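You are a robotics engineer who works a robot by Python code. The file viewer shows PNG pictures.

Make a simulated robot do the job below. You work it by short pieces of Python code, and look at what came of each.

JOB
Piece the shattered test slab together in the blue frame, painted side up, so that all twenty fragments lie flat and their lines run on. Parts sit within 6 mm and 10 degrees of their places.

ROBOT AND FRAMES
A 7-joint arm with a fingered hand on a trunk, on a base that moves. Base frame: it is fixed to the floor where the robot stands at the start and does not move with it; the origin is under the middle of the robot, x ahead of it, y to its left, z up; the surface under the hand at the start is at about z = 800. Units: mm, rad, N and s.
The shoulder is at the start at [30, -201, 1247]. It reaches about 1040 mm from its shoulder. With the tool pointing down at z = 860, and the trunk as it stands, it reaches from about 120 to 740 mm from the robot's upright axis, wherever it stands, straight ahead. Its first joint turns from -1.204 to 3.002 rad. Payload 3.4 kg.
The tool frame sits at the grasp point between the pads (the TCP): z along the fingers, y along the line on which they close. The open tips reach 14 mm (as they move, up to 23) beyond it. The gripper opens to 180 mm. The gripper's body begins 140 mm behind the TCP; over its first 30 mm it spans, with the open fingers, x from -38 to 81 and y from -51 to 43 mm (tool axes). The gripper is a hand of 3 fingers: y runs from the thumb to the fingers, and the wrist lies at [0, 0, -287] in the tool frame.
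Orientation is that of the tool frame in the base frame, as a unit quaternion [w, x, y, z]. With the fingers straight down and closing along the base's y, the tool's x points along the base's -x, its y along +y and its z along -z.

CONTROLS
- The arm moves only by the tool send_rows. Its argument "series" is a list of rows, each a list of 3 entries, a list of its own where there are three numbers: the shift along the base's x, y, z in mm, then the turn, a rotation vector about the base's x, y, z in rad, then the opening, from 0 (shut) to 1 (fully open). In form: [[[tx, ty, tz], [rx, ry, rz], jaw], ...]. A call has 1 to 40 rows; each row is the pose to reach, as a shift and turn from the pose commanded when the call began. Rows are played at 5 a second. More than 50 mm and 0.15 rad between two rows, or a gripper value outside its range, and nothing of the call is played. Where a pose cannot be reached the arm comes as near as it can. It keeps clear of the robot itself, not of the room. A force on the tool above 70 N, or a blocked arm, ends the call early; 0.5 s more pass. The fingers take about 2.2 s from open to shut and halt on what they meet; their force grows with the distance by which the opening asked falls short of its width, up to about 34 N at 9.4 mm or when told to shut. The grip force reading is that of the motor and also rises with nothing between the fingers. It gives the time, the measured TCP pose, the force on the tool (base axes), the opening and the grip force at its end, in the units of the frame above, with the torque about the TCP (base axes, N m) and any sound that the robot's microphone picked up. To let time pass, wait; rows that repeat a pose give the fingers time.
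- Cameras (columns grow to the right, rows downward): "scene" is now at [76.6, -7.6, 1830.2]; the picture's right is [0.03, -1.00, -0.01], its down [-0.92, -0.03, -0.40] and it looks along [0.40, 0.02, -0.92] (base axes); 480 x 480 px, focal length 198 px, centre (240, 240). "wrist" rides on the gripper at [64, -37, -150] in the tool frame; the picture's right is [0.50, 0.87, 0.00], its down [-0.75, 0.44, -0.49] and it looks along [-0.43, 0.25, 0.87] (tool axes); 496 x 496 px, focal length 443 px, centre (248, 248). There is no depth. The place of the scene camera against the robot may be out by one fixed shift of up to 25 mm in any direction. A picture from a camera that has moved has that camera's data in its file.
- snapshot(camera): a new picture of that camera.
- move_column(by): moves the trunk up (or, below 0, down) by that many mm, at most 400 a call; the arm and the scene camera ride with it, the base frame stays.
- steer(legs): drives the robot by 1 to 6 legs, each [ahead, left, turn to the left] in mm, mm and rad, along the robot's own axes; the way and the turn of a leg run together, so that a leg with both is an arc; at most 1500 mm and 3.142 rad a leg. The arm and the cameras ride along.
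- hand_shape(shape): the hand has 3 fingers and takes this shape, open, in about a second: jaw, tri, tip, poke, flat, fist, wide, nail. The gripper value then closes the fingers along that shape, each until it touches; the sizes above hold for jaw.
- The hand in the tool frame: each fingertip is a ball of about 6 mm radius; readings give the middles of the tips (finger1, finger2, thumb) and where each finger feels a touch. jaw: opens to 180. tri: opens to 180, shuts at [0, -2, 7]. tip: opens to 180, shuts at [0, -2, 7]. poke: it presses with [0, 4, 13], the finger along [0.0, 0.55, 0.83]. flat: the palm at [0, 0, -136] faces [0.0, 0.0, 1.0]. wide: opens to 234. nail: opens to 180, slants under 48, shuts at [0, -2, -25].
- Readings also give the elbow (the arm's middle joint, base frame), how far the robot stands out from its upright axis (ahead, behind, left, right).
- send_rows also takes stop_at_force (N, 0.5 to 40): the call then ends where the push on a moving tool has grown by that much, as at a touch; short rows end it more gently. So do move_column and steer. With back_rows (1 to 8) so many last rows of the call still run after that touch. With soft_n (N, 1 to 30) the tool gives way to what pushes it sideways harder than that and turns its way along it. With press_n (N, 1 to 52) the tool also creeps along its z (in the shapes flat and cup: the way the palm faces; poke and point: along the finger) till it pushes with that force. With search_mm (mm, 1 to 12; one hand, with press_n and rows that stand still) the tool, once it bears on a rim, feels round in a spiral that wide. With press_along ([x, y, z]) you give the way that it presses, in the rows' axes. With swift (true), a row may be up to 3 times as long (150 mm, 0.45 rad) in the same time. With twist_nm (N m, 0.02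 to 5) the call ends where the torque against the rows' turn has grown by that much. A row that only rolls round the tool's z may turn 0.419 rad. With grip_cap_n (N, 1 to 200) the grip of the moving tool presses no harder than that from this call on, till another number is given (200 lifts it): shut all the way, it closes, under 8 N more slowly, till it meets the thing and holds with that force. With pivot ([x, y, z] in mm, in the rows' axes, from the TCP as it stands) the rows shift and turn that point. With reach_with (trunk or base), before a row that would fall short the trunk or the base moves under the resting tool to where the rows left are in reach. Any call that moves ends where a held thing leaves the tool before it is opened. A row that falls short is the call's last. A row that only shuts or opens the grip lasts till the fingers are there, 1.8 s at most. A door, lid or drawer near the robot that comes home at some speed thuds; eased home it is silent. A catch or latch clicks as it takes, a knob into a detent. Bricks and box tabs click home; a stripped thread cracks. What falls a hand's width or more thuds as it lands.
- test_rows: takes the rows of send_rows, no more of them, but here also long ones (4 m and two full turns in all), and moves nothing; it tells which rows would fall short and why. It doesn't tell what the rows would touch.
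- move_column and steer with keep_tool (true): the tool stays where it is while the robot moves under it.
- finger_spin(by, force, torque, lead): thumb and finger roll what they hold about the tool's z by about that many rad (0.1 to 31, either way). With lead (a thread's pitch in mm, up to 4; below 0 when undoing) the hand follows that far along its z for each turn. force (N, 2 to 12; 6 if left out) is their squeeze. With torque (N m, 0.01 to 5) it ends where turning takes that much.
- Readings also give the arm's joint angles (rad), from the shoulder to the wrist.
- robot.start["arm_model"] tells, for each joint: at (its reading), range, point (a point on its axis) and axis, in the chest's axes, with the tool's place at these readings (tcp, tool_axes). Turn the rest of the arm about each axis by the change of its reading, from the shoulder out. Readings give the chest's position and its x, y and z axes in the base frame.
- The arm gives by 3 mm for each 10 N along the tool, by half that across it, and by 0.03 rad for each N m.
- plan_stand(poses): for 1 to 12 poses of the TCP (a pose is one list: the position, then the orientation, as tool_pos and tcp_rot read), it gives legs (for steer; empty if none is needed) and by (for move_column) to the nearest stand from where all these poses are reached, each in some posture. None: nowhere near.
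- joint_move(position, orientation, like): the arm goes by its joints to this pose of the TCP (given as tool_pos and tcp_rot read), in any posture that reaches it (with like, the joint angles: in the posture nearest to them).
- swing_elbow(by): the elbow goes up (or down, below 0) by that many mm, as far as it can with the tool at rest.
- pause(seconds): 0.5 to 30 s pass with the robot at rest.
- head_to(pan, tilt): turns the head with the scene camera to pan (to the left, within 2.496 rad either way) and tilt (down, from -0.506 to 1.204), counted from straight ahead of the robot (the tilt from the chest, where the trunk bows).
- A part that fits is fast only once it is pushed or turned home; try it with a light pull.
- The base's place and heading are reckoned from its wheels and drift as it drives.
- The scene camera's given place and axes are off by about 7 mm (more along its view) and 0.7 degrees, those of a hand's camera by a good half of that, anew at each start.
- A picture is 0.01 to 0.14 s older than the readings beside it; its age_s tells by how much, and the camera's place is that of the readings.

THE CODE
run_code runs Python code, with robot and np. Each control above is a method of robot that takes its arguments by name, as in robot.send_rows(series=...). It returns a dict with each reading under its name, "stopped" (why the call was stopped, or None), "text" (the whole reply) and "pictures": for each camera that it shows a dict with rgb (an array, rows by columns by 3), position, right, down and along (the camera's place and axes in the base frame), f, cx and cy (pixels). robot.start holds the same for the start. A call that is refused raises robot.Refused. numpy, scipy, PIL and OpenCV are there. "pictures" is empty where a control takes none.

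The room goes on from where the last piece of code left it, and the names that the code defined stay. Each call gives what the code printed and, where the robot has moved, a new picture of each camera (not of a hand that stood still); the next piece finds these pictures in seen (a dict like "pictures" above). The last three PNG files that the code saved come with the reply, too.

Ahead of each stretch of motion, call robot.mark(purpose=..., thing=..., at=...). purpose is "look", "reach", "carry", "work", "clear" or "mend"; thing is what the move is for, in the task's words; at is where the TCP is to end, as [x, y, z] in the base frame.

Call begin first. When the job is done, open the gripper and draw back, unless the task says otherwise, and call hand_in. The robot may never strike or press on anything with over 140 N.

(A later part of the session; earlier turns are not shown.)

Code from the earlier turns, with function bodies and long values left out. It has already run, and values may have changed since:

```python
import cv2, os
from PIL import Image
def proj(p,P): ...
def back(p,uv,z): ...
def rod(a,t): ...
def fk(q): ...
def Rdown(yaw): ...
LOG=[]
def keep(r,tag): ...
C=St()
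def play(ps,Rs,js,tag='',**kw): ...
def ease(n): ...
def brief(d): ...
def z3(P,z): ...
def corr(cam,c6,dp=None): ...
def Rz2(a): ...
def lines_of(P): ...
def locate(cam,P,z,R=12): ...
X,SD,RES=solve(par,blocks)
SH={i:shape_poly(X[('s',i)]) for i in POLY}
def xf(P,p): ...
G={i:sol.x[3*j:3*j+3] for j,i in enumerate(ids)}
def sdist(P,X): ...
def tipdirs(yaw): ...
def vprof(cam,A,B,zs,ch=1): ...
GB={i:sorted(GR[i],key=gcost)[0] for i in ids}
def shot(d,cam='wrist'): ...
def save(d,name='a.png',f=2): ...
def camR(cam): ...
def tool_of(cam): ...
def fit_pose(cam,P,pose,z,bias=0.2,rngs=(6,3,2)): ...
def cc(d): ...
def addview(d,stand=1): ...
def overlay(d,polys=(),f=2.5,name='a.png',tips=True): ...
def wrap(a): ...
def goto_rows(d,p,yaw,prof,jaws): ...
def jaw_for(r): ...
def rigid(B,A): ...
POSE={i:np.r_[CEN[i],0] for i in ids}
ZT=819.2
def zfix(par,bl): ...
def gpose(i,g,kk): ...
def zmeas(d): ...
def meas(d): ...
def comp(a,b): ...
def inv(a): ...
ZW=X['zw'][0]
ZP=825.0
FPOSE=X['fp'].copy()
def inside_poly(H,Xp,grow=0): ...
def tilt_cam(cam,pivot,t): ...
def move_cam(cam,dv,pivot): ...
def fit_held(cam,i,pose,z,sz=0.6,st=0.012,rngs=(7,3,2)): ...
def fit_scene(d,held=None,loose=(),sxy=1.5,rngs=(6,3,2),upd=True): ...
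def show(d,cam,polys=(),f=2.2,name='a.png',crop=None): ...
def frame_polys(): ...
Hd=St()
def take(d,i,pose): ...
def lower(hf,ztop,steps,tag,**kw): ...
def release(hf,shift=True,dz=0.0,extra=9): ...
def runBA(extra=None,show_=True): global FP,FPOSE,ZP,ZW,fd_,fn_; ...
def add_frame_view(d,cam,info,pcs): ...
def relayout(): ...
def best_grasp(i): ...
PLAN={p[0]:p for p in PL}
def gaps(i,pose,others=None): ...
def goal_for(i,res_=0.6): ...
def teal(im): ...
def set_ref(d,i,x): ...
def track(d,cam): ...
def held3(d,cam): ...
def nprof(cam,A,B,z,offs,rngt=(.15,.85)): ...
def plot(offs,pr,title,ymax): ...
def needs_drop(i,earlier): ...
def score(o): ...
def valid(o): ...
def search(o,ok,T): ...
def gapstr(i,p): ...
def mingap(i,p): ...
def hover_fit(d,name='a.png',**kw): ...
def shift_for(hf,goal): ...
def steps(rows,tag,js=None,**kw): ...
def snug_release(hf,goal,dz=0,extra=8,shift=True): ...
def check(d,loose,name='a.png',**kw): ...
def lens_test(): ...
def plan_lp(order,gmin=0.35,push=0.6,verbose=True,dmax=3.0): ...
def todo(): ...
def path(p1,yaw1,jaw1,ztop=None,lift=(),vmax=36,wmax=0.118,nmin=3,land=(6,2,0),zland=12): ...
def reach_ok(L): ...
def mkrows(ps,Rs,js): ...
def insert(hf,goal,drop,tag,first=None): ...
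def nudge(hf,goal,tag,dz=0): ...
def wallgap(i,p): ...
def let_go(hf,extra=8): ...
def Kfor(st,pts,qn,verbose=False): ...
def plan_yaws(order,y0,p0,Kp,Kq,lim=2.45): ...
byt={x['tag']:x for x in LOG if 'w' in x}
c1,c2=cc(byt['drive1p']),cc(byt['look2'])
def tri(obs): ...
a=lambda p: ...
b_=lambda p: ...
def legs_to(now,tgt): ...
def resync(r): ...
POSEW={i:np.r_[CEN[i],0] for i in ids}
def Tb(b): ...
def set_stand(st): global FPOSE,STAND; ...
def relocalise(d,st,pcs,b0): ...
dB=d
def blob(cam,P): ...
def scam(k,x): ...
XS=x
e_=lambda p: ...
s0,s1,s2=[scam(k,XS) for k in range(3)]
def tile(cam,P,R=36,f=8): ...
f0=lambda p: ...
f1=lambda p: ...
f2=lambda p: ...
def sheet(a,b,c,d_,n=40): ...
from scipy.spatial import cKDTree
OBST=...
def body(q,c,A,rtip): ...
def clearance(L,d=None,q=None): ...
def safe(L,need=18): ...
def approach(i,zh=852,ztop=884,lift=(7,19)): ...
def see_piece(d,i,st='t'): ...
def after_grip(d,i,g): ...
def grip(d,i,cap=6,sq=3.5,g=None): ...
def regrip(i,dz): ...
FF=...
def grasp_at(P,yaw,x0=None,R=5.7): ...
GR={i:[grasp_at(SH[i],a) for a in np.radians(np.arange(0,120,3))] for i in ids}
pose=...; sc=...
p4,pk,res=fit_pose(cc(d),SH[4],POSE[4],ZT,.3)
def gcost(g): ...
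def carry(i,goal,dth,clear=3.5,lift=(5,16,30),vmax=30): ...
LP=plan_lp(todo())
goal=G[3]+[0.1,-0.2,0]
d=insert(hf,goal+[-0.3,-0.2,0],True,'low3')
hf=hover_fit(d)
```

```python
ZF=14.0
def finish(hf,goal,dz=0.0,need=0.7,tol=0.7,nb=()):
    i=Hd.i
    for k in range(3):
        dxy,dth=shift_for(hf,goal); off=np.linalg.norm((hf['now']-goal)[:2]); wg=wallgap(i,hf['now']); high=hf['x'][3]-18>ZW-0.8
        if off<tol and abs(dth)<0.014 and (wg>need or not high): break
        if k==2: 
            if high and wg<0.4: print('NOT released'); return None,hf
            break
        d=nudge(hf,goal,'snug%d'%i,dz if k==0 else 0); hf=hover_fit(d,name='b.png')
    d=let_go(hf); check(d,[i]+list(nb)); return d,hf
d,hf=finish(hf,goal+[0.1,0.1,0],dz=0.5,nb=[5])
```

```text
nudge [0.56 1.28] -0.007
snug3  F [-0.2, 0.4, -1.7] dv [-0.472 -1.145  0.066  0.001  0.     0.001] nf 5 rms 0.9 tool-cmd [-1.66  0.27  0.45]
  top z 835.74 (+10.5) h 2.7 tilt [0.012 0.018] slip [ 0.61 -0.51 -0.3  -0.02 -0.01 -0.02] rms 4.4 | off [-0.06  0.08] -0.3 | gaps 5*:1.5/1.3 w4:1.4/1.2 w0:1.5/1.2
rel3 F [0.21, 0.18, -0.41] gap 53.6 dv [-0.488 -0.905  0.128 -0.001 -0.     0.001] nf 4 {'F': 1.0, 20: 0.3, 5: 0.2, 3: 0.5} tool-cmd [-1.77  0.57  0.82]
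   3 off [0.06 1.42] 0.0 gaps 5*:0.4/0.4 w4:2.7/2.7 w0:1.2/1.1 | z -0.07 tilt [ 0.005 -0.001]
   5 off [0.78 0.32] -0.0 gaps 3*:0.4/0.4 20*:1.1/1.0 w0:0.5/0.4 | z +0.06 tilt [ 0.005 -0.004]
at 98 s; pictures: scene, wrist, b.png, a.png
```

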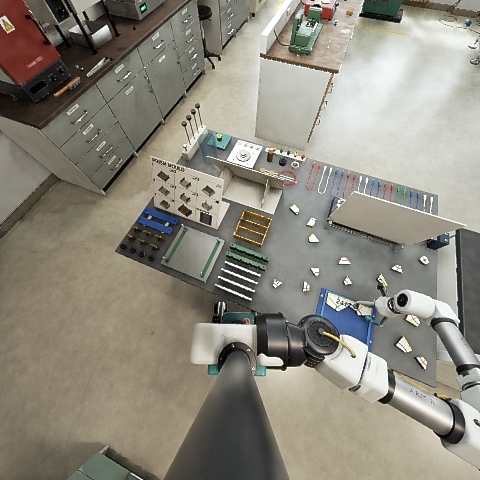

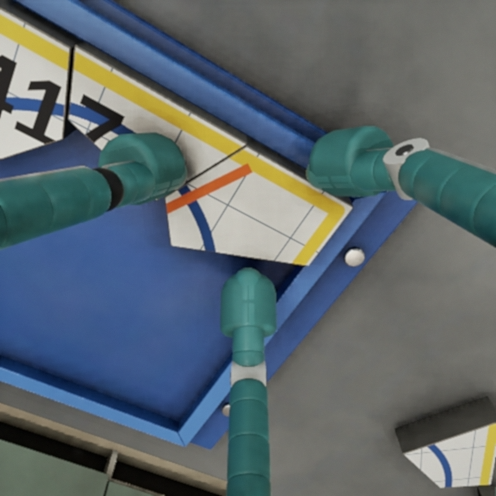

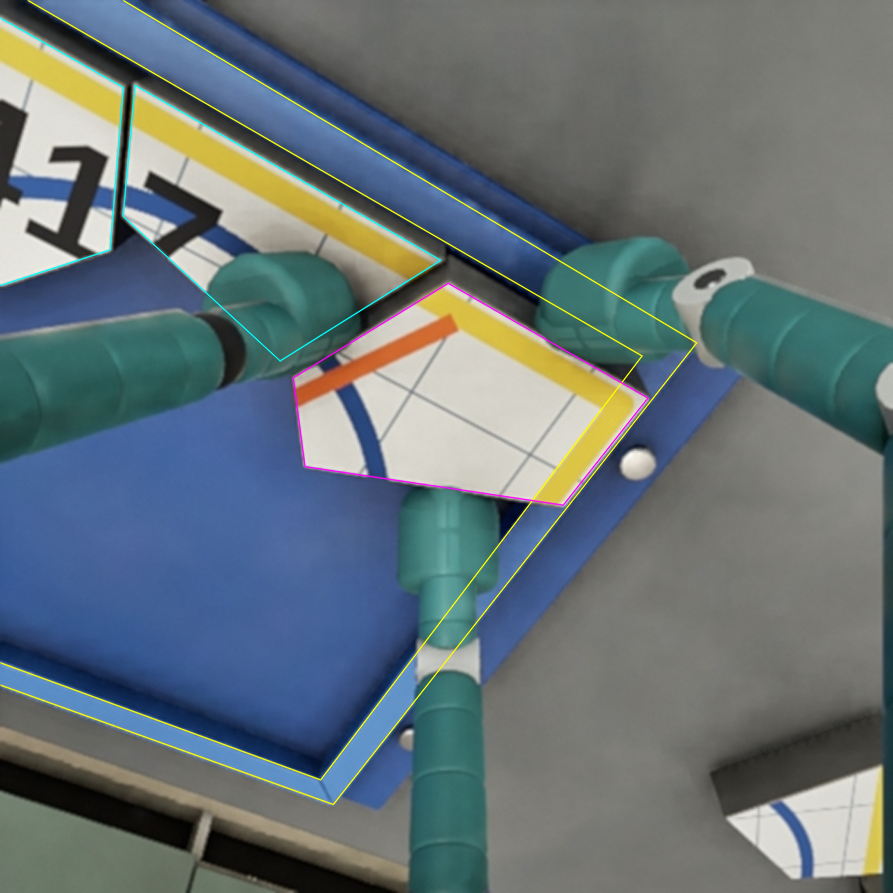

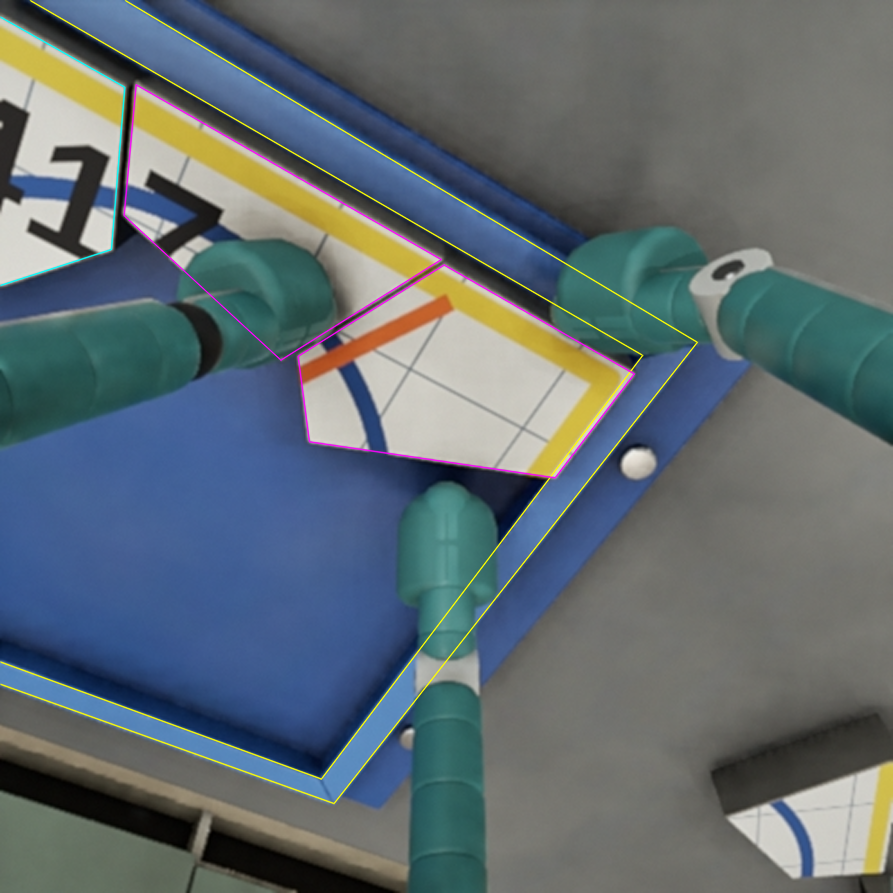

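```python
drel3=d; cam,info=fit_scene(d); add_frame_view(d,cam,info,[]); 
def body(q,c,A,rtip):
    t,R,pts,axs=fk(q); S=[]
    W=pts[5]; a6=axs[5]; off=((pts[4]-W)@a6); blk=W+a6*off; fa=axs[4]
    for u in np.linspace(0,1,12): S.append((pts[3]+(blk-pts[3])*u,55 if u<.42 else 33,'forearm'))
    S+=[(blk,44,'block'),(W,44,'wrist'),((W+blk)/2,42,'wrist'),(W-a6*np.sign(off)*15,42,'wrist')]
    for z in (-250,-210,-175): S.append((t+R@[0,0,z],50,'hand'))
    S.append((t+R@[66,-38,-160],28,'camera'))
    for a in np.radians([30,150,-90]):
        u=np.array([np.cos(a),np.sin(a),0]); rk=58+(rtip-5)*0.32
        for r_,z in ((rtip,5),((rtip+rk)/2+4,-28),(rk,-62),((rk+35)/2,-105)): S.append((t+R@(u*r_+[0,0,z]),12,'finger'))
    return np.array([c+A@s_[0] for s_ in S]),np.array([s_[1] for s_ in S]),[s_[2] for s_ in S]
def ovl(dd,sc_,box):
    cam=corr(sc_,XS); S,r_,nm=body(np.array(dd['joint angles']),np.array(dd['chest position']),np.array(dd['chest axes']).T,dd['finger_gap']/2+6)
    f=6; im=cv2.resize(sc_['rgb'][box[0]:box[0]+120,box[1]:box[1]+130],None,fx=f,fy=f,interpolation=cv2.INTER_CUBIC)
    for p,rr,n_ in zip(S,r_,nm):
        if n_ in('hand',): continue
        uv=(proj(cam,p)-[box[1],box[0]])*f; cv2.circle(im,tuple(uv.astype(int).tolist()),int(rr*cam['f']/((p-cam['position'])@cam['along'])*f),(255,0,255),1,cv2.LINE_AA)
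    return im
Image.fromarray(np.hstack([ovl(dB,dB['s'],(170,260)),ovl(byt['look3'],sc,(160,240))])).save('a.png')
```

```text
Traceback (most recent call last):
  File "code59", line 21, in <module>
    Image.fromarray(np.hstack([ovl(dB,dB['s'],(170,260)),ovl(byt['look3'],sc,(160,240))])).save('a.png')
                                                         ~~~^^^^^^^^^^^^^^^^^^^^^^^^^^^
  File "code59", line 15, in ovl
    cam=corr(sc_,XS); S,r_,nm=body(np.array(dd['joint angles']),np.array(dd['chest position']),np.array(dd['chest axes']).T,dd['finger_gap']/2+6)
  File "code11", line 3, in corr
    Rc=np.c_[cam['right'],cam['down'],cam['along']]; u,_,vt=np.linalg.svd(Rc); Rc=u@vt
             ~~~^^^^^^^^^
IndexError: invalid index to scalar variable.
at 98 s; pictures: none, as the robot has not moved
```

```python
Image.fromarray(np.hstack([ovl(dB,dB['s'],(170,260)),ovl(byt['look3'],byt['look3']['s'],(160,240))])).save('a.png')
```

```text
at 98 s; pictures: a.png
```

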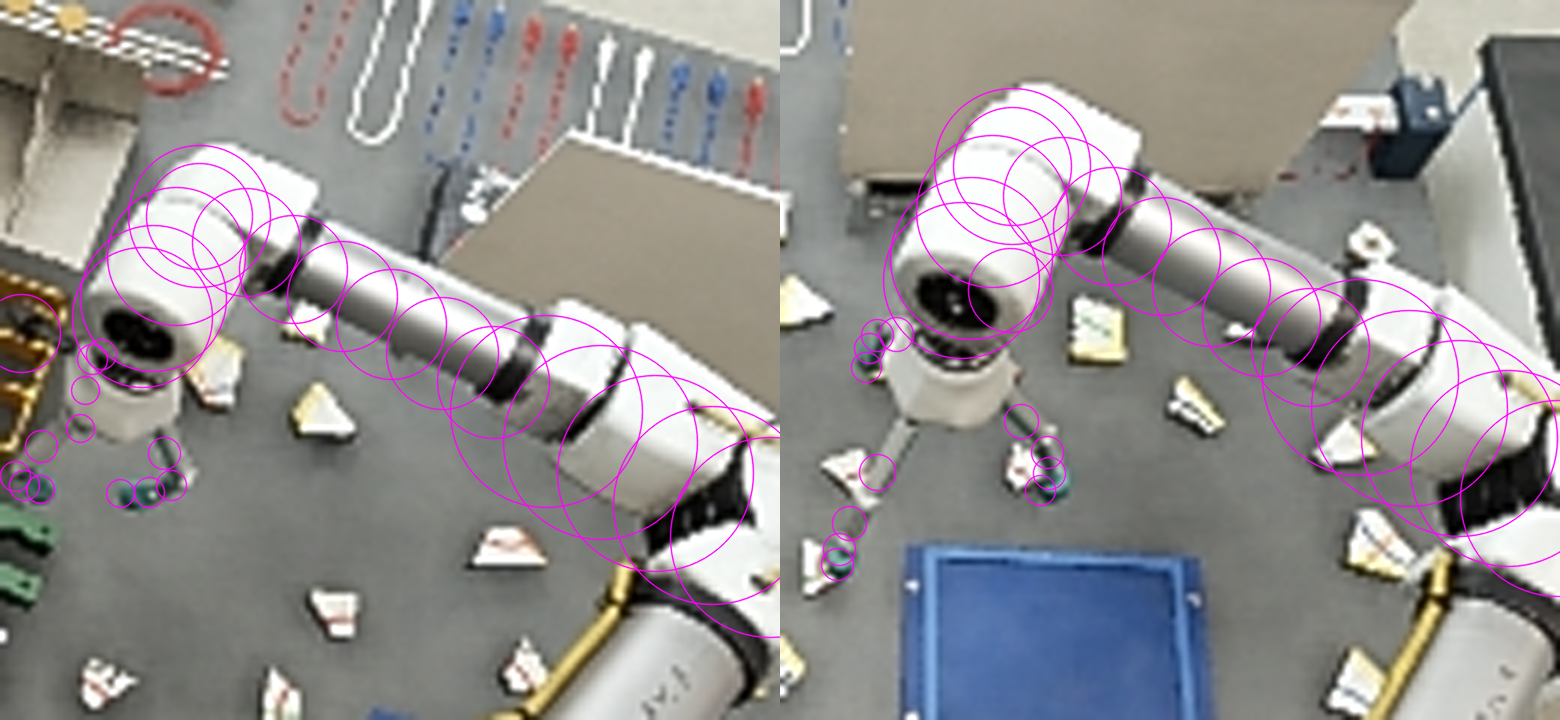

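```python
def body(q,c,A,rtip):
    t,R,pts,axs=fk(q); S=[]
    W=pts[5]; a6=axs[5]; off=((pts[4]-W)@a6); o=a6*np.sign(off); blk=W+a6*off+o*8; fa=axs[4]
    for s_ in np.linspace(70,340,12): S.append((blk-fa*s_,52 if s_>195 else 33,'forearm'))
    S+=[(blk,46,'block'),(blk-fa*35,46,'block'),(W,45,'wrist'),((W+blk)/2,44,'wrist'),(W-o*15,42,'wrist')]
    for z in (-250,-210,-175): S.append((t+R@[0,0,z],50,'hand'))
    S.append((t+R@[66,-38,-160],28,'camera'))
    for a in np.radians([30,150,-90]):
        u=np.array([np.cos(a),np.sin(a),0]); rk=58+(rtip-5)*0.32; zt=5 if rtip<100 else -9
        for r_,z in ((rtip,zt),((rtip+rk)/2+4,(zt-62)/2),(rk,-62),((rk+35)/2,-105)): S.append((t+R@(u*r_+[0,0,z]),12,'finger'))
    return np.array([c+A@s_[0] for s_ in S]),np.array([s_[1] for s_ in S]),[s_[2] for s_ in S]
mb=back(c2,[260+830/4,300+175/4],801); print('mould corner',mb,[back(c2,[260+900/4,300+295/4],z).round() for z in (830,840,850,860)])
print(back(s1,np.array([[591-504+0,452],[795-504,460]])/7+[159,139],845), back(cc(dB),[[262,8],[300,0]],845))
OBST['mould']=cKDTree(sheet(np.array([900,480,850.]),np.array([735,480,850.]),np.array([900,650,850.]),np.array([735,650,850.]),25))
dg=[x for x in LOG if x['tag']=='grip3'][0]; p2,pk,res=fit_pose(cc(dg),SH[2],POSE[2],ZT,.3); print(p2-POSE[2],p2)
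def hook_plan(dang,L_=110,tilt=16,tip=np.array([-107.,62,-9]),stand=19):
    dv=np.array([np.cos(dang),np.sin(dang),0]); yaw=(dang+np.pi-np.radians(30))%(2*np.pi); P2_=xf(SH[2],p2)
    s_=next(s_ for s_ in np.arange(0,80,.5) if sdist(P2_,p2[:2]-dv[:2]*s_)[0][0]>stand); H0=np.r_[p2[:2]-dv[:2]*s_,811.5]; ax=np.cross(dv,[0,0,1]); ps=[];Rs=[]
    for t in np.r_[0,ease(9)]:
        R=rod(ax,np.radians(tilt)*t)@Rdown(yaw); ps.append(H0+dv*L_*t-R@tip); Rs.append(R)
    return H0,yaw,ps,Rs
for dang in (112,118,124,130):
  for tl in (12,16,20):
    H0,yaw,ps,Rs=hook_plan(np.radians(dang),tilt=tl); L=path(ps[0],yaw,1.3,ztop=880,lift=(7,19),land=(25,12,4,0),zland=40); L=(L[0]+ps[1:],L[1]+Rs[1:],[1.31]*(len(L[0])+9))
    w,q,el=clearance(L); end=H0[:2]+np.array([np.cos(np.radians(dang)),np.sin(np.radians(dang))])*(110+23)
    wg,_,_=clearance(([np.r_[end+[-7,0],z] for z in (870,822)],[Rdown(4.56)]*2,[.3,.3]),q=q)
    print(dang,tl,H0.round(),ps[0].round(),(ps[-1]-Rs[-1][:,2]*287).round(),w,'end',end.round(),wg)
```

```text
mould corner [869.7065 483.7144 801.    ] [array([877., 497., 830.]), array([872., 486., 840.]), array([867., 474., 850.]), array([861., 463., 860.])]
[[869.67   647.4587 845.    ]
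 [864.3671 475.7557 845.    ]] [[702.8192 482.8642 845.    ]
 [719.482  481.7957 845.    ]]
[-0.2238  0.734  -0.0003] [944.8429 252.0562  -0.0072]
112 12 [959. 216. 812.] [913. 331. 802.] [ 894.  377. 1109.] {'board': (-10, 'block', 14), 'board2': (11, 'finger', 30), 'mould': (18, 'finger', 30)} end [909. 340.] {'board': (29, 'forearm', 0), 'board2': (88, 'camera', 0), 'mould': (88, 'finger', 1)}
112 16 [959. 216. 812.] [913. 331. 802.] [ 902.  357. 1113.] {'board': (-10, 'block', 14), 'board2': (14, 'finger', 30), 'mould': (24, 'finger', 30)} end [909. 340.] {'board': (29, 'forearm', 0), 'board2': (88, 'camera', 0), 'mould': (88, 'finger', 1)}
112 20 [959. 216. 812.] [913. 331. 802.] [ 910.  338. 1115.] {'board': (-10, 'block', 14), 'board2': (17, 'finger', 30), 'mould': (33, 'finger', 30)} end [909. 340.] {'board': (29, 'forearm', 0), 'board2': (88, 'camera', 0), 'mould': (88, 'finger', 1)}
118 12 [964. 216. 812.] [906. 325. 802.] [ 883.  369. 1109.] {'board': (-11, 'block', 13), 'mould': (8, 'finger', 29), 'board2': (27, 'finger', 29)} end [902. 333.] {'board': (24, 'block', 0), 'board2': (98, 'camera', 0), 'mould': (91, 'finger', 1)}
118 16 [964. 216. 812.] [906. 325. 802.] [ 892.  350. 1113.] {'board': (-11, 'block', 13), 'mould': (13, 'finger', 29), 'board2': (28, 'finger', 29)} end [902. 333.] {'board': (24, 'block', 0), 'board2': (98, 'camera', 0), 'mould': (91, 'finger', 1)}
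118 20 [964. 216. 812.] [906. 325. 802.] [ 902.  332. 1115.] {'board': (-11, 'block', 13), 'mould': (22, 'finger', 28), 'board2': (30, 'finger', 29)} end [902. 333.] {'board': (24, 'block', 0), 'board2': (98, 'camera', 0), 'mould': (91, 'finger', 1)}
124 12 [970. 215. 812.] [900. 318. 802.] [ 873.  359. 1109.] {'board': (-10, 'block', 13), 'mould': (-10, 'finger', 29), 'board2': (52, 'finger', 29)} end [895. 325.] {'board': (18, 'block', 0), 'board2': (107, 'camera', 0), 'mould': (96, 'finger', 1)}
124 16 [970. 215. 812.] [900. 318. 802.] [ 884.  341. 1113.] {'board': (-10, 'block', 13), 'mould': (-5, 'finger', 27), 'board2': (52, 'finger', 28)} end [895. 325.] {'board': (18, 'block', 0), 'board2': (107, 'camera', 0), 'mould': (96, 'finger', 1)}
124 20 [970. 215. 812.] [900. 318. 802.] [ 896.  324. 1115.] {'board': (-10, 'block', 13), 'mould': (3, 'finger', 26), 'board2': (53, 'finger', 29)} end [895. 325.] {'board': (18, 'block', 0), 'board2': (107, 'camera', 0), 'mould': (96, 'finger', 1)}
130 12 [976. 215. 812.] [896. 310. 802.] [ 865.  347. 1109.] {'board': (-12, 'block', 14), 'mould': (-8, 'finger', 29), 'board2': (76, 'finger', 28)} end [891. 317.] {'board': (11, 'block', 0), 'board2': (115, 'camera', 0), 'mould': (103, 'finger', 1)}
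130 16 [976. 215. 812.] [896. 310. 802.] [ 878.  331. 1113.] {'board': (-12, 'block', 14), 'mould': (-8, 'finger', 27), 'board2': (76, 'finger', 28)} end [891. 317.] {'board': (11, 'block', 0), 'board2': (115, 'camera', 0), 'mould': (103, 'finger', 1)}
130 20 [976. 215. 812.] [896. 310. 802.] [ 892.  315. 1115.] {'board': (-12, 'block', 14), 'mould': (-7, 'finger', 26), 'board2': (77, 'finger', 28)} end [891. 317.] {'board': (11, 'block', 0), 'board2': (115, 'camera', 0), 'mould': (103, 'finger', 1)}
at 98 s; pictures: none, as the robot has not moved
```

```python
OBST['mould']=cKDTree(sheet(np.array([872,480,843.]),np.array([700,480,843.]),np.array([875,650,843.]),np.array([703,650,843.]),25))
H0,yaw,hps,hRs=hook_plan(np.radians(114),tilt=19); print(H0,yaw,hps[0])
via=np.array([800,338,868.])
L=path(via,yaw,1.0,ztop=880,lift=(7,19),land=(),zland=0)
if reach_ok(L) and safe(L):
    robot.mark(purpose='reach',thing='fragment 2',at=[float(v) for v in hps[0]])
    d=play(*L,tag='via2'); C.yaw=yaw
    r=robot.hand_shape(shape='wide'); d=keep(r,'wide'); C.last=r; C.jaw=1.0; shot(d); print(d['text']); print(meas(d))
    for i in (2,4,1):
        p,pk,res=fit_pose(cc(d),SH[i],POSE[i],ZT,.3); print(i,None if p is None else (p,res.round(1)))
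```

```text
[960.909  215.9712 811.5   ] 4.60766922526503 [910.4331 328.8658 802.5   ]
  clearance {'board': (69, 'block', 13), 'mould': (52, 'finger', 15)} q [ 1.32  1.04 -1.41  1.66 -1.72  1.5  -2.1 ] [ 617.   33. 1186.]
clock: 103.3
tool_pos: [798.7, 336.5, 867.2]
tcp_rot: [-0.002, 0.742, 0.67, 0.003]
force: [-1.1, -0.3, -0.1]
moment: [0.0, 0.0, -0.01]
finger_gap: 233.2
grip_force: 0.0
shape: wide
fingertips: [[107.9, 61.6, -9.6], [-106.5, 62.4, -9.9], [0.5, -122.8, -8.8]]
joint angles: [1.33, 1.056, -1.429, 1.691, -1.721, 1.484, -2.086]
elbow: [618.3, 32.5, 1191.7]
trunk travel left (down, up): [-353.0, 189.0]
robot x, y, heading: [226.2, 446.7, 0.325]
stands out: [621.0, 281.0, 271.0, 601.0]
chest position: [240.2, 444.7, 1248.4]
chest axes: [[0.9477, 0.3171, -0.0367], [-0.3171, 0.9484, 0.0051], [0.0364, 0.0068, 0.9993]]
head pan, tilt: [0.03, 1.159]
(array([798.4571, 338.2204, 868.4403]), np.float64(4.610109992377736))
2 (array([946.7367, 251.5868,  -0.0045]), array([0.2, 0.3, 0.1, 0.2, 0.3, 0.3, 0.1, 0.2]))
4 (array([844.8717, 221.1064,   0.0016]), array([ 0. , -0. ,  0.2,  0.1,  0.3,  0.3,  0.1,  0.2,  3. ,  3. ]))
1 None
at 103 s; pictures: scene, wrist
```

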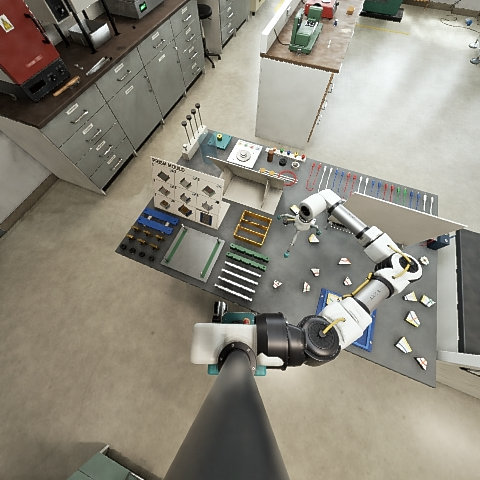

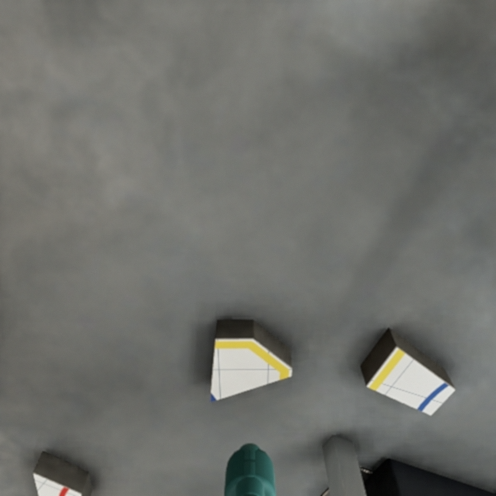

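```python
p2=fit_pose(cc(d),SH[2],POSE[2],ZT,.3)[0]; TIP=np.array([-106.5,62.4,-9.9])
H0,yaw,hps,hRs=hook_plan(np.radians(113),tilt=19,tip=TIP,stand=18); print(H0,yaw,hps[0])
off=meas(d)[0]-C.p; off[2]=0.3; hps=[p-off for p in hps]
a0=hps[0]+[-22,3,30]
L=path(a0,yaw,1.0,land=(),zland=0,vmax=25)
L2=([hps[0]+np.array(v) for v in([-17,2,29],[-12,1.5,28],[-7,1,27],[-3,0,25],[0,0,21],[0,0,16],[0,0,11],[0,0,6],[0,0,2],[0,0,0],[0,0,0])],[hRs[0]]*11,[1.0]*11)
La=(L[0]+L2[0]+hps[1:],L[1]+L2[1]+hRs[1:],[1.31]*(len(L[0])+11+9))
print(clearance(La),clearance((L[0]+L2[0],L[1]+L2[1],[1.31]*(len(L[0])+11)))[0])
if reach_ok((La[0],La[1],[1]*len(La[0]))) and safe(La,12):
    d=play(*L,tag='hook_a'); C.yaw=yaw; brief(d)
    d=play(*L2,tag='hook_b',stop_at_force=4); brief(d); shot(d)
```

```text
[961.3891 217.0679 811.5   ] 4.590215932745086 [912.4333 330.3787 801.6   ]
({'board': (19, 'block', 7), 'board2': (16, 'finger', 23), 'mould': (36, 'finger', 23)}, array([ 1.2134,  0.8367, -1.3227,  1.2004, -1.4685,  1.3538, -2.4083]), array([ 651.,   98., 1148.])) {'board': (19, 'block', 7), 'board2': (91, 'finger', 8), 'mould': (42, 'finger', 0)}
  clearance {'board': (19, 'block', 7), 'board2': (16, 'finger', 23), 'mould': (36, 'finger', 23)} q [ 1.21  0.84 -1.32  1.2  -1.47  1.35 -2.41] [ 651.   98. 1148.]
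hook_a stop None pos [892.3, 331.4, 830.7] rot [-0.001, 0.748, 0.663, 0.001] F [0.1, 0.2, -0.8] gap 233.2 gf 0.1 q [1.306, 0.908, -1.424, 1.307, -1.728, 1.433, -2.304] elb [645.5, 77.9, 1174.3] t 104.8
hook_b stop None pos [912.3, 329.8, 801.6] rot [-0.001, 0.748, 0.663, 0.001] F [0.0, -0.1, -0.2] gap 233.2 gf 0.1 q [1.274, 0.857, -1.428, 1.185, -1.733, 1.386, -2.374] elb [649.5, 95.1, 1162.8] t 107.3
at 107 s; pictures: scene, wrist
```

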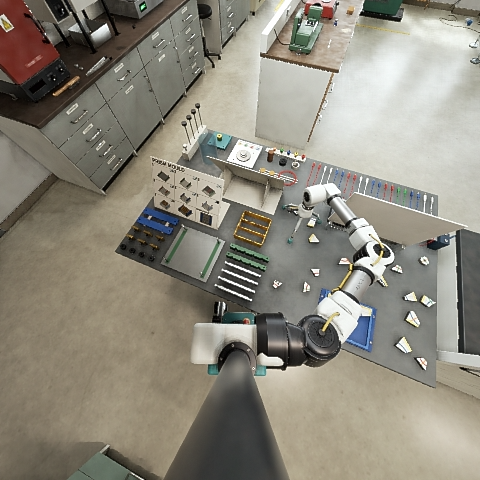

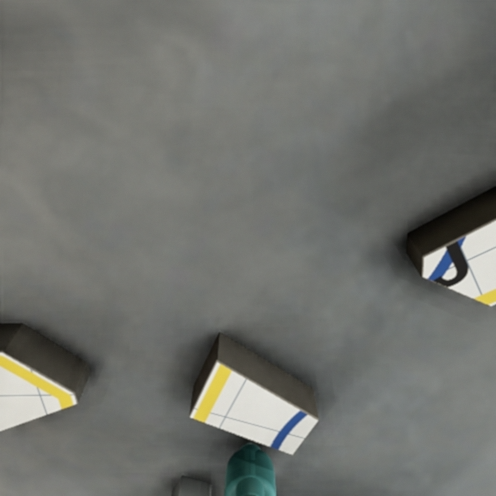

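```python
def find(d,i,p0,R=14,angs=(0,)):
    bst=None
    for a in angs:
        q=p0+[0,0,a]; P2,s_=locate(cc(d),xf(SH[i],q),ZT,R=R)
        if bst is None or s_>bst[0]: bst=(s_,q+np.r_[(P2-xf(SH[i],q)).mean(0),0])
    p,pk,res=fit_pose(cc(d),SH[i],bst[1],ZT,.3,rngs=(7,4,2)); return p,bst[0],np.abs(res).max()
def ball(d): tp,Rt=tool_of(d['w']); return tp+Rt@TIP
dvec=np.array([np.cos(np.radians(113)),np.sin(np.radians(113)),0]); axh=np.cross(dvec,[0,0,1]); tilt_now=0; p2,_,_=find(d,2,p2); pstart=p2.copy()
robot.mark(purpose='work',thing='fragment 2',at=[905,335,822])
for stage,(Ls,tl) in enumerate(((36,8),(33,14),(28,19))):
    b=ball(d); P2_=xf(SH[2],p2); n,dd_=lines_of(P2_); ds,N,k,vm=sdist(P2_,b[:2]); nn=n[k[0]]
    if stage==0:
        u=dvec[:2]; cpt=p2[:2]+u*(dd_[k[0]]-nn@p2[:2])/(nn@u); lead=cpt+nn*6.3-b[:2]
    else:
        u=p2[:2]-N[0]; u/=np.linalg.norm(u); lead=u*max(0,ds[0]-6.3)
    ang=np.degrees(np.arctan2(u[1],u[0])); print(stage,'piece',p2.round(2),'ball',b.round(1),'dist',ds.round(1),'edge',k,'vm',vm.round(),'dir',round(ang),'off normal',round(np.degrees(np.arccos(-u@nn))))
    if not(97<ang<132) or vm[0]<6: print('re-aim needed'); break
    b0=C.p+C.R@TIP; ps=[];Rs=[]; ts=ease(4)
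    pts=([(lead*.6,0),(lead,0)] if stage==0 else [])+[(lead+u*Ls*t,t) for t in ts]
    for v,t in pts:
        R=rod(axh,np.radians(tilt_now+(tl-tilt_now)*t))@Rdown(yaw); ps.append(b0+np.r_[v,(811.8-b[2])*t]-R@TIP); Rs.append(R)
    if not safe((ps,Rs,[1.31]*len(ps)),12): break
    d=play(ps,Rs,[1.0]*len(ps),tag='hook%d'%stage); tilt_now=tl; shot(d); print('  F',d['force'],d['stopped'])
    p2,s_,rs=find(d,2,p2+np.r_[u*Ls,0],angs=np.radians([-30,-20,-10,0,10,20,30])); print('  found',p2.round(2),round(s_,2),round(rs,2))
show(d,cc(d),[(z3(xf(SH[2],p2),ZT),(255,0,255))],f=1.5);
```

```text
0 piece [946.   252.49  -0.01] ball [962.  217.4 811.4] dist [18.5] edge [1] vm [12.] dir 113 off normal 29
  clearance {'board': (28, 'block', 0), 'board2': (63, 'finger', 5), 'mould': (75, 'finger', 5)} q [ 1.25  0.85 -1.38  1.21 -1.62  1.38 -2.37] [ 651.   95. 1156.]
  F [-0.2, 0.5, 0.2] None
  found [938.81 284.4   -0.14] 0.85 0.27
1 piece [938.81 284.4   -0.14] ball [938.4 264.3 812.6] dist [4.9] edge [1] vm [25.] dir 93 off normal 17
re-aim needed
at 109 s; pictures: scene, wrist, a.png
```

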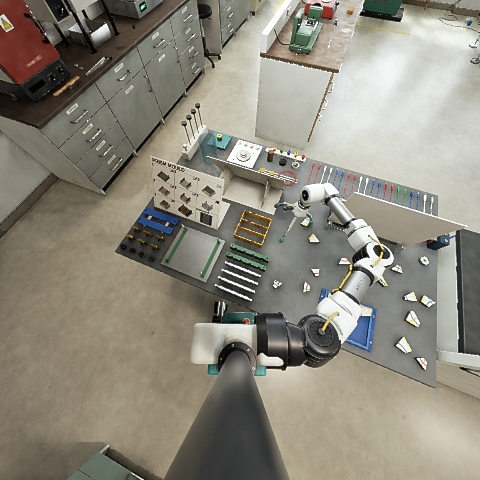

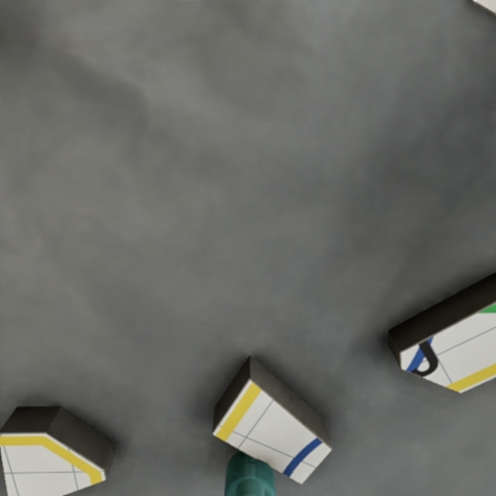

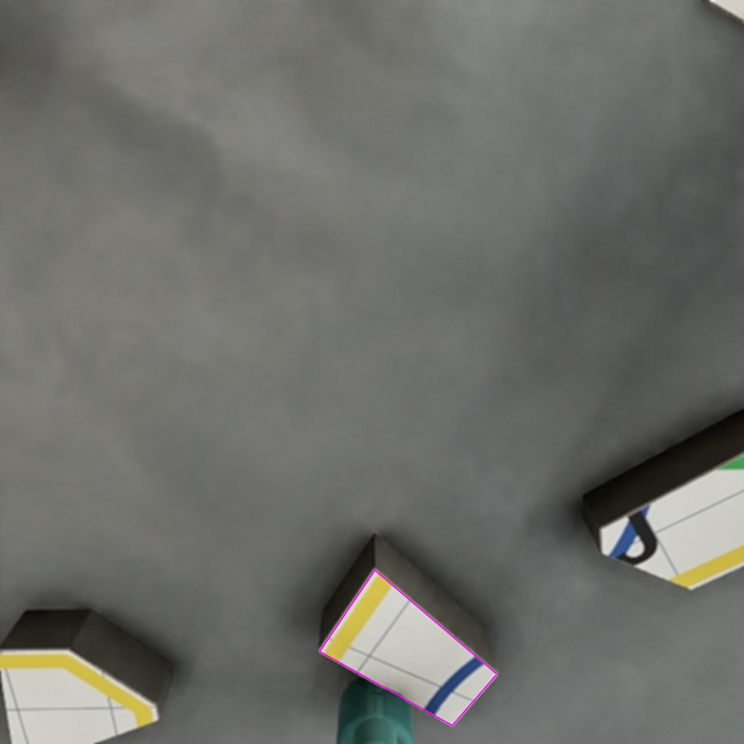

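```python
for stage,(Ls,tl) in enumerate(((28,12),(30,15))):
    b=ball(d); P2_=xf(SH[2],p2); n,dd_=lines_of(P2_); ds,N,k,vm=sdist(P2_,b[:2]); nn=n[k[0]]
    u=p2[:2]-N[0]; u/=np.linalg.norm(u); ang=np.degrees(np.arctan2(u[1],u[0])); print(stage,'piece',p2.round(2),'ball',b.round(1),'dist',ds.round(1),'edge',k,'vm',vm.round(),'dir',round(ang),'off normal',round(np.degrees(np.arccos(-u@nn))))
    if not(85<ang<132) or vm[0]<6: print('re-aim needed'); break
    u=Rz2(np.radians(-3 if stage==0 else 3))@u
    b0=C.p+C.R@TIP; ps=[];Rs=[]
    for t in ease(4):
        R=rod(axh,np.radians(tilt_now+(tl-tilt_now)*t))@Rdown(yaw); ps.append(b0+np.r_[u*Ls*t,(811.8-b[2])*t]-R@TIP); Rs.append(R)
    if not safe((ps,Rs,[1.31]*len(ps)),12): break
    d=play(ps,Rs,[1.0]*len(ps),tag='hook%d'%stage); tilt_now=tl; shot(d); print('  F',d['force'],d['stopped'])
    p2,s_,rs=find(d,2,p2+np.r_[u*Ls,0],angs=np.radians([-30,-20,-10,0,10,20,30])); print('  found',p2.round(2),round(s_,2),round(rs,2))
show(d,cc(d),[(z3(xf(SH[2],p2),ZT),(255,0,255))],f=1.5); POSE[2]=p2
for kk in (1,2):
    xy,y=gpose(2,GB[2],kk); print(xy,y,clearance(([np.r_[xy,z] for z in (860,860,840,822)],[Rdown(y)]*4,[.3]*4)))
```

```text
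0 piece [938.81 284.4   -0.14] ball [938.4 264.3 812.6] dist [4.9] edge [1] vm [25.] dir 93 off normal 17
  clearance {'board': (32, 'block', 0), 'board2': (37, 'finger', 3), 'mould': (49, 'finger', 3)} q [ 1.24  0.82 -1.35  1.17 -1.57  1.38 -2.4 ] [ 655.  107. 1152.]
  F [0.0, -0.9, -0.3] None
  found [943.13 311.84  -0.3 ] 0.85 0.44
1 piece [943.13 311.84  -0.3 ] ball [938.8 292.6 812.2] dist [4.7] edge [1] vm [25.] dir 81 off normal 14
re-aim needed
[938.1469 314.4547] 2.159147896949432 ({'board': (-2, 'forearm', 1), 'board2': (110, 'hand', 3)}, array([ 1.2771,  0.8338, -1.3606,  1.0682, -1.7457,  1.434 , -0.0425]), array([ 656.,  103., 1163.]))
[938.1469 314.4547] 4.253542999342628 ({'board': (-2, 'forearm', 1), 'board2': (69, 'camera', 1)}, array([ 1.302 ,  0.8365, -1.4091,  1.0679, -1.7168,  1.4161, -2.1339]), array([ 657.,  102., 1168.]))
at 110 s; pictures: scene, wrist, a.png
```

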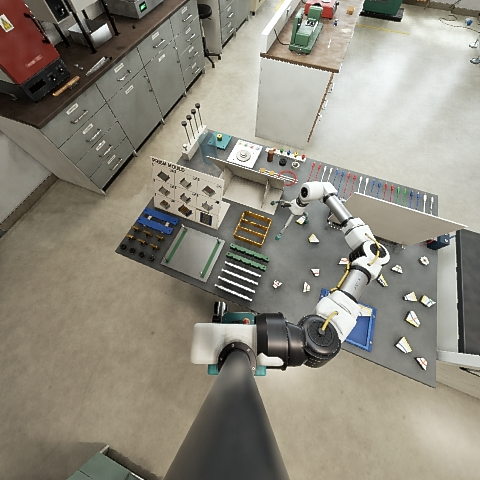

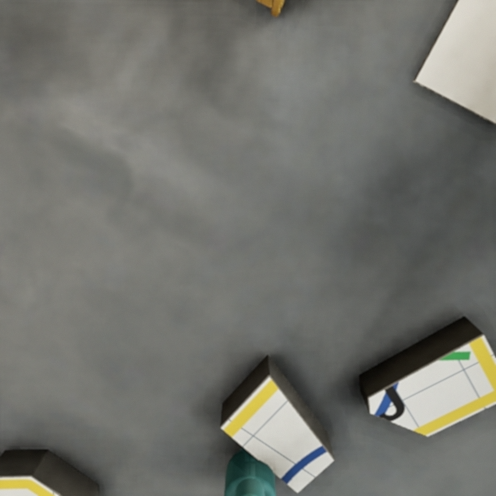

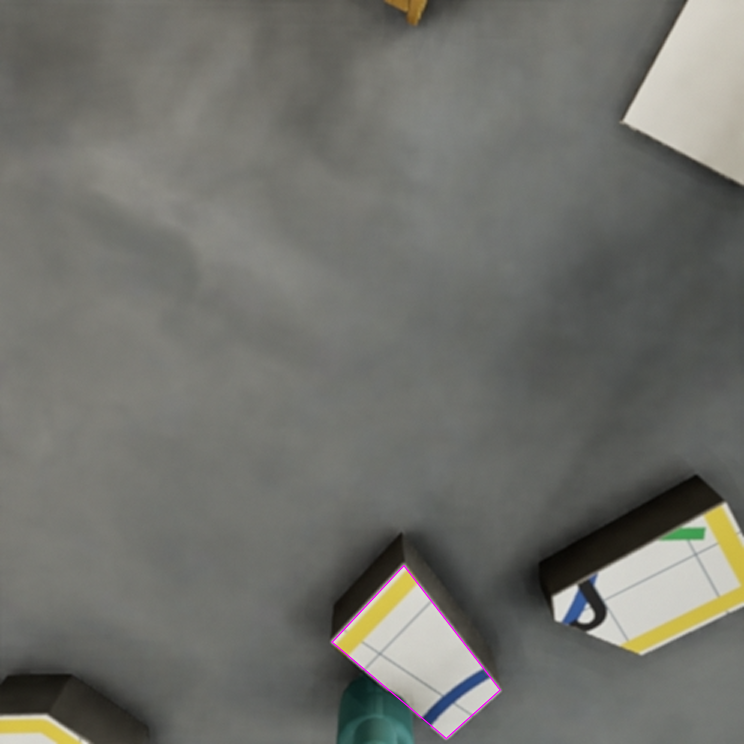

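```python
b=ball(d); n,dd_=lines_of(xf(SH[2],p2)); nn=n[1]; tg=np.array([-nn[1],nn[0]]); print(nn,tg)
lead=tg*9+nn*2.0; u=np.array([np.cos(np.radians(94)),np.sin(np.radians(94))]); Ls=34; tl=15
b0=C.p+C.R@TIP; ps=[];Rs=[]
for v,t in [(lead*.5+nn*2,0),(lead,0)]+[(lead+u*Ls*t,t) for t in ease(4)]:
    R=rod(axh,np.radians(tilt_now+(tl-tilt_now)*t))@Rdown(yaw); ps.append(b0+np.r_[v,0]-R@TIP); Rs.append(R)
if safe((ps,Rs,[1.31]*len(ps)),10):
    d=play(ps,Rs,[1.0]*len(ps),tag='hook3'); tilt_now=tl; shot(d); print('  F',d['force'],d['stopped'])
    p2,s_,rs=find(d,2,p2+np.r_[u*30,0],angs=np.radians([-20,-10,0,10,20,30,40])); print('  found',p2.round(2),round(s_,2),round(rs,2),ball(d))
    show(d,cc(d),[(z3(xf(SH[2],p2),ZT),(255,0,255))],f=1.5); POSE[2]=p2
    xy,y=gpose(2,GB[2],2); print(xy,y,clearance(([np.r_[xy,z] for z in (860,860,840,822)],[Rdown(y)]*4,[.3]*4)))
```

```text
[-0.394  -0.9191] [ 0.9191 -0.394 ]
  clearance {'board': (31, 'forearm', 1), 'board2': (10, 'finger', 5), 'mould': (25, 'finger', 5)} q [ 1.24  0.77 -1.33  1.11 -1.54  1.38 -2.42] [ 662.  125. 1148.]
  F [-0.7, -0.7, -0.7] None
  found [941.82 340.97  -0.2 ] 0.79 0.17 [943.8426 319.9485 811.5444]
[936.6126 343.0898] 4.350661845169594 ({'board': (17, 'forearm', 0), 'board2': (52, 'camera', 0), 'mould': (103, 'finger', 3)}, array([ 1.3126,  0.7894, -1.42  ,  1.062 , -1.7217,  1.4192, -2.1889]), array([ 665.,  119., 1168.]))
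at 112 s; pictures: scene, wrist, a.png
```

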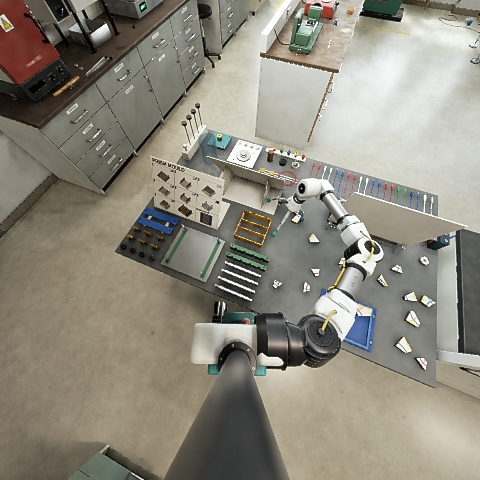

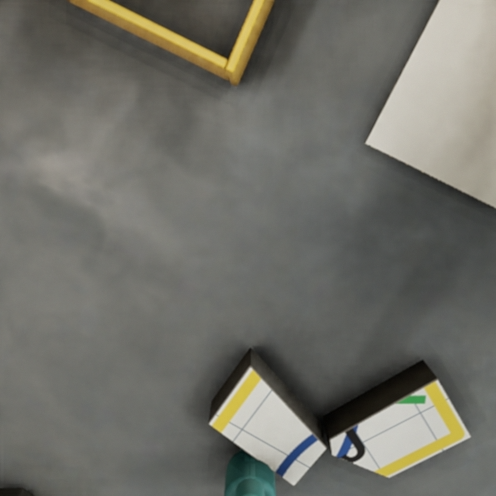

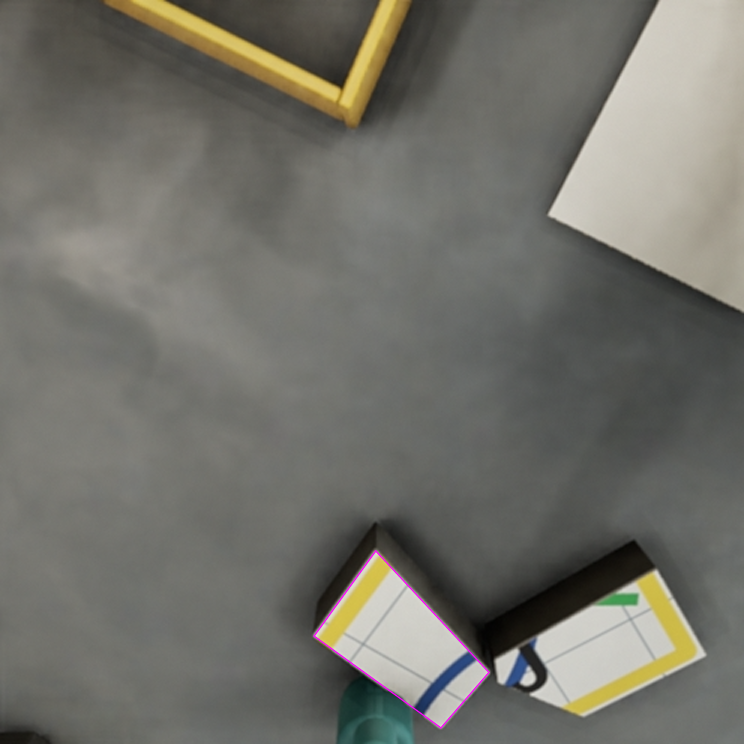

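```python
p1,s_,rs=find(d,1,POSE[1],angs=np.radians([-5,0,5])); print(p1-POSE[1],s_,rs); POSE[1]=p1; POSEW[1]=comp(Tb(X['b2']),p1); POSEW[2]=comp(Tb(X['b2']),p2)
b0=C.p+C.R@TIP; ps=[];Rs=[]
for v,tl in (([-1,-3,3],15),([-1,-5,14],14),([0,-14,32],11),([2,-30,48],7),([4,-42,54],4)):
    R=rod(axh,np.radians(tl))@Rdown(yaw); ps.append(b0+np.array(v)-R@TIP); Rs.append(R)
print(ps[-1])
if safe((ps,Rs,[1.31]*len(ps)),9):
    robot.mark(purpose='reach',thing='fragment 2',at=[937,343,822])
    d=play(ps,Rs,[1.0]*len(ps),tag='hook_up'); brief(d)
    r=robot.hand_shape(shape='jaw'); C.last=r; C.jaw=1.0; print(r['fingertips'],r['force'])
    PLAN[2]=(2,2,4.35,-1.43); g=GB[2]; xy,y=gpose(2,g,2); C.yaw=yaw
    ps,Rs,js=path(np.r_[xy,848],y,jaw_for(g['r']+9),land=(4,0),zland=11,vmax=14)
    n_=len(ps)-2; Rs=[rod(axh,np.radians(4*max(0,1-(k+1)/n_)))@R for k,R in enumerate(Rs)]; js=[max(js[-1],1-(k+1)*.13) for k in range(len(js))]; print(js)
    if safe((ps,Rs,js),13):
        d=play(ps,Rs,js,tag='pre2'); C.yaw=y; shot(d); brief(d); see_piece(d,2,'t2'); overlay(d,[z3(xf(SH[2],POSE[2]),ZT)],f=1.5)
```

```text
[1.6624 0.2054 0.0026] 0.7984359 0.5087266893052896
[898.7894 391.5471 863.6013]
  clearance {'board': (41, 'forearm', 0), 'board2': (13, 'finger', 0), 'mould': (29, 'finger', 0)} q [ 1.34  0.81 -1.39  1.22 -1.67  1.47 -2.3 ] [ 664.  113. 1177.]
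hook_up stop None pos [896.8, 390.3, 864.0] rot [-0.037, 0.747, 0.663, 0.014] F [0.8, -0.2, 0.2] gap 233.2 gf 0.2 q [1.339, 0.819, -1.382, 1.25, -1.674, 1.475, -2.283] elb [660.8, 111.4, 1178.6] t 113.8
[[83.7, 47.7, 6.9], [-83.3, 47.0, 7.3], [0.1, -96.4, 6.6]] [0.6, 0.3, -0.7]
[0.87, 0.74, 0.61, 0.48, 0.35, np.float64(0.304077453018174), np.float64(0.304077453018174)]
  clearance {'board': (18, 'forearm', 4), 'board2': (53, 'camera', 4), 'mould': (69, 'finger', 0)} q [ 1.34  0.8  -1.4   1.09 -1.72  1.47 -2.18] [ 665.  115. 1177.]
pre2 stop None pos [934.8, 342.2, 847.6] rot [-0.001, 0.822, 0.569, 0.001] F [-0.2, 0.2, -0.2] gap 57.2 gf 1.9 q [1.342, 0.812, -1.398, 1.122, -1.73, 1.471, -2.157] elb [663.8, 107.9, 1177.4] t 116.7
seen 2 0.88 [-1.283 -1.344 -0.   ] [0.2 0.3 0.1 0.2 0.3 0.4 0.1 0.2]
gap, margin [1.9169 2.1019] rms 0.245
  v [ 0.001 -0.    -0.396  0.001  0.001  0.   ] res 0.19
at 117 s; pictures: scene, wrist, a.png
```

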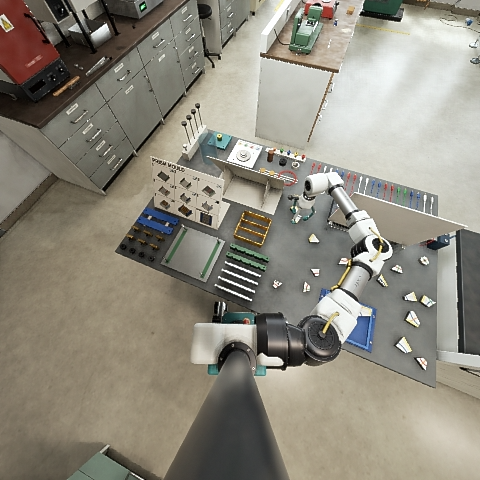

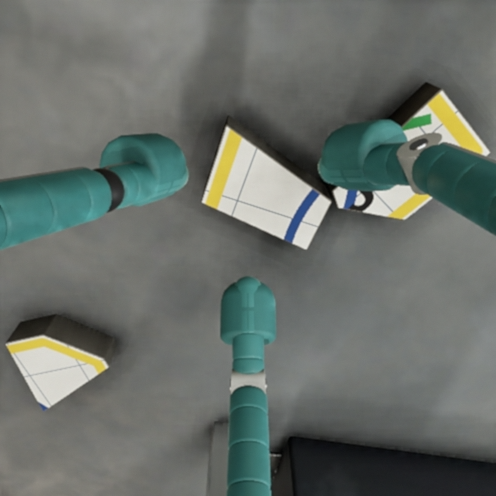

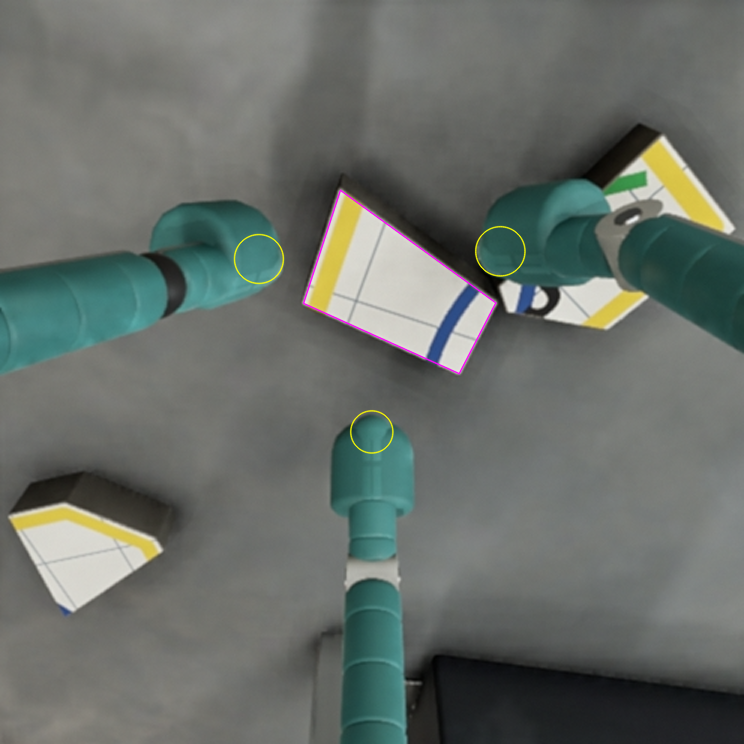

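```python
p1,s_,rs=find(d,1,POSE[1]); print(p1-POSE[1],s_,rs)
g=best_grasp(2); xy,y=gpose(2,g,2); print(sdist(xf(SH[1],p1),xy+(g['r']+5)*tipdirs(y))[0])
d=grip(d,2,cap=7.9,sq=6.5,g=g); print(d['ok'])
p1,s_,rs=find(d,1,p1); print(p1-POSE[1],s_,rs); POSE[1]=p1; POSEW[1]=comp(Tb(X['b2']),p1)
```

```text
[-1.2912 -1.4326  0.002 ] 0.29542503 0.5827842417452778
[18.6581 44.3698 62.6958]
grip: gap 33.9 want 34.8 gf 7.5 touch [[15.3, 10.7, 6.9], [-14.6, 10.8, 6.9], [-0.1, -16.9, 5.6]] F [-0.19, -0.32, 0.25] meas-cmd [-0.5  0.2 -0. ]
  moved [ 2.732  1.181 -0.011] tilt [-0.001  0.007] h vis 2.85 h read 2.91 res 0.3
True
[-0.1247  0.6686  0.0015] 0.31005424 0.745868266170369
at 119 s; pictures: scene, wrist, b.png
```

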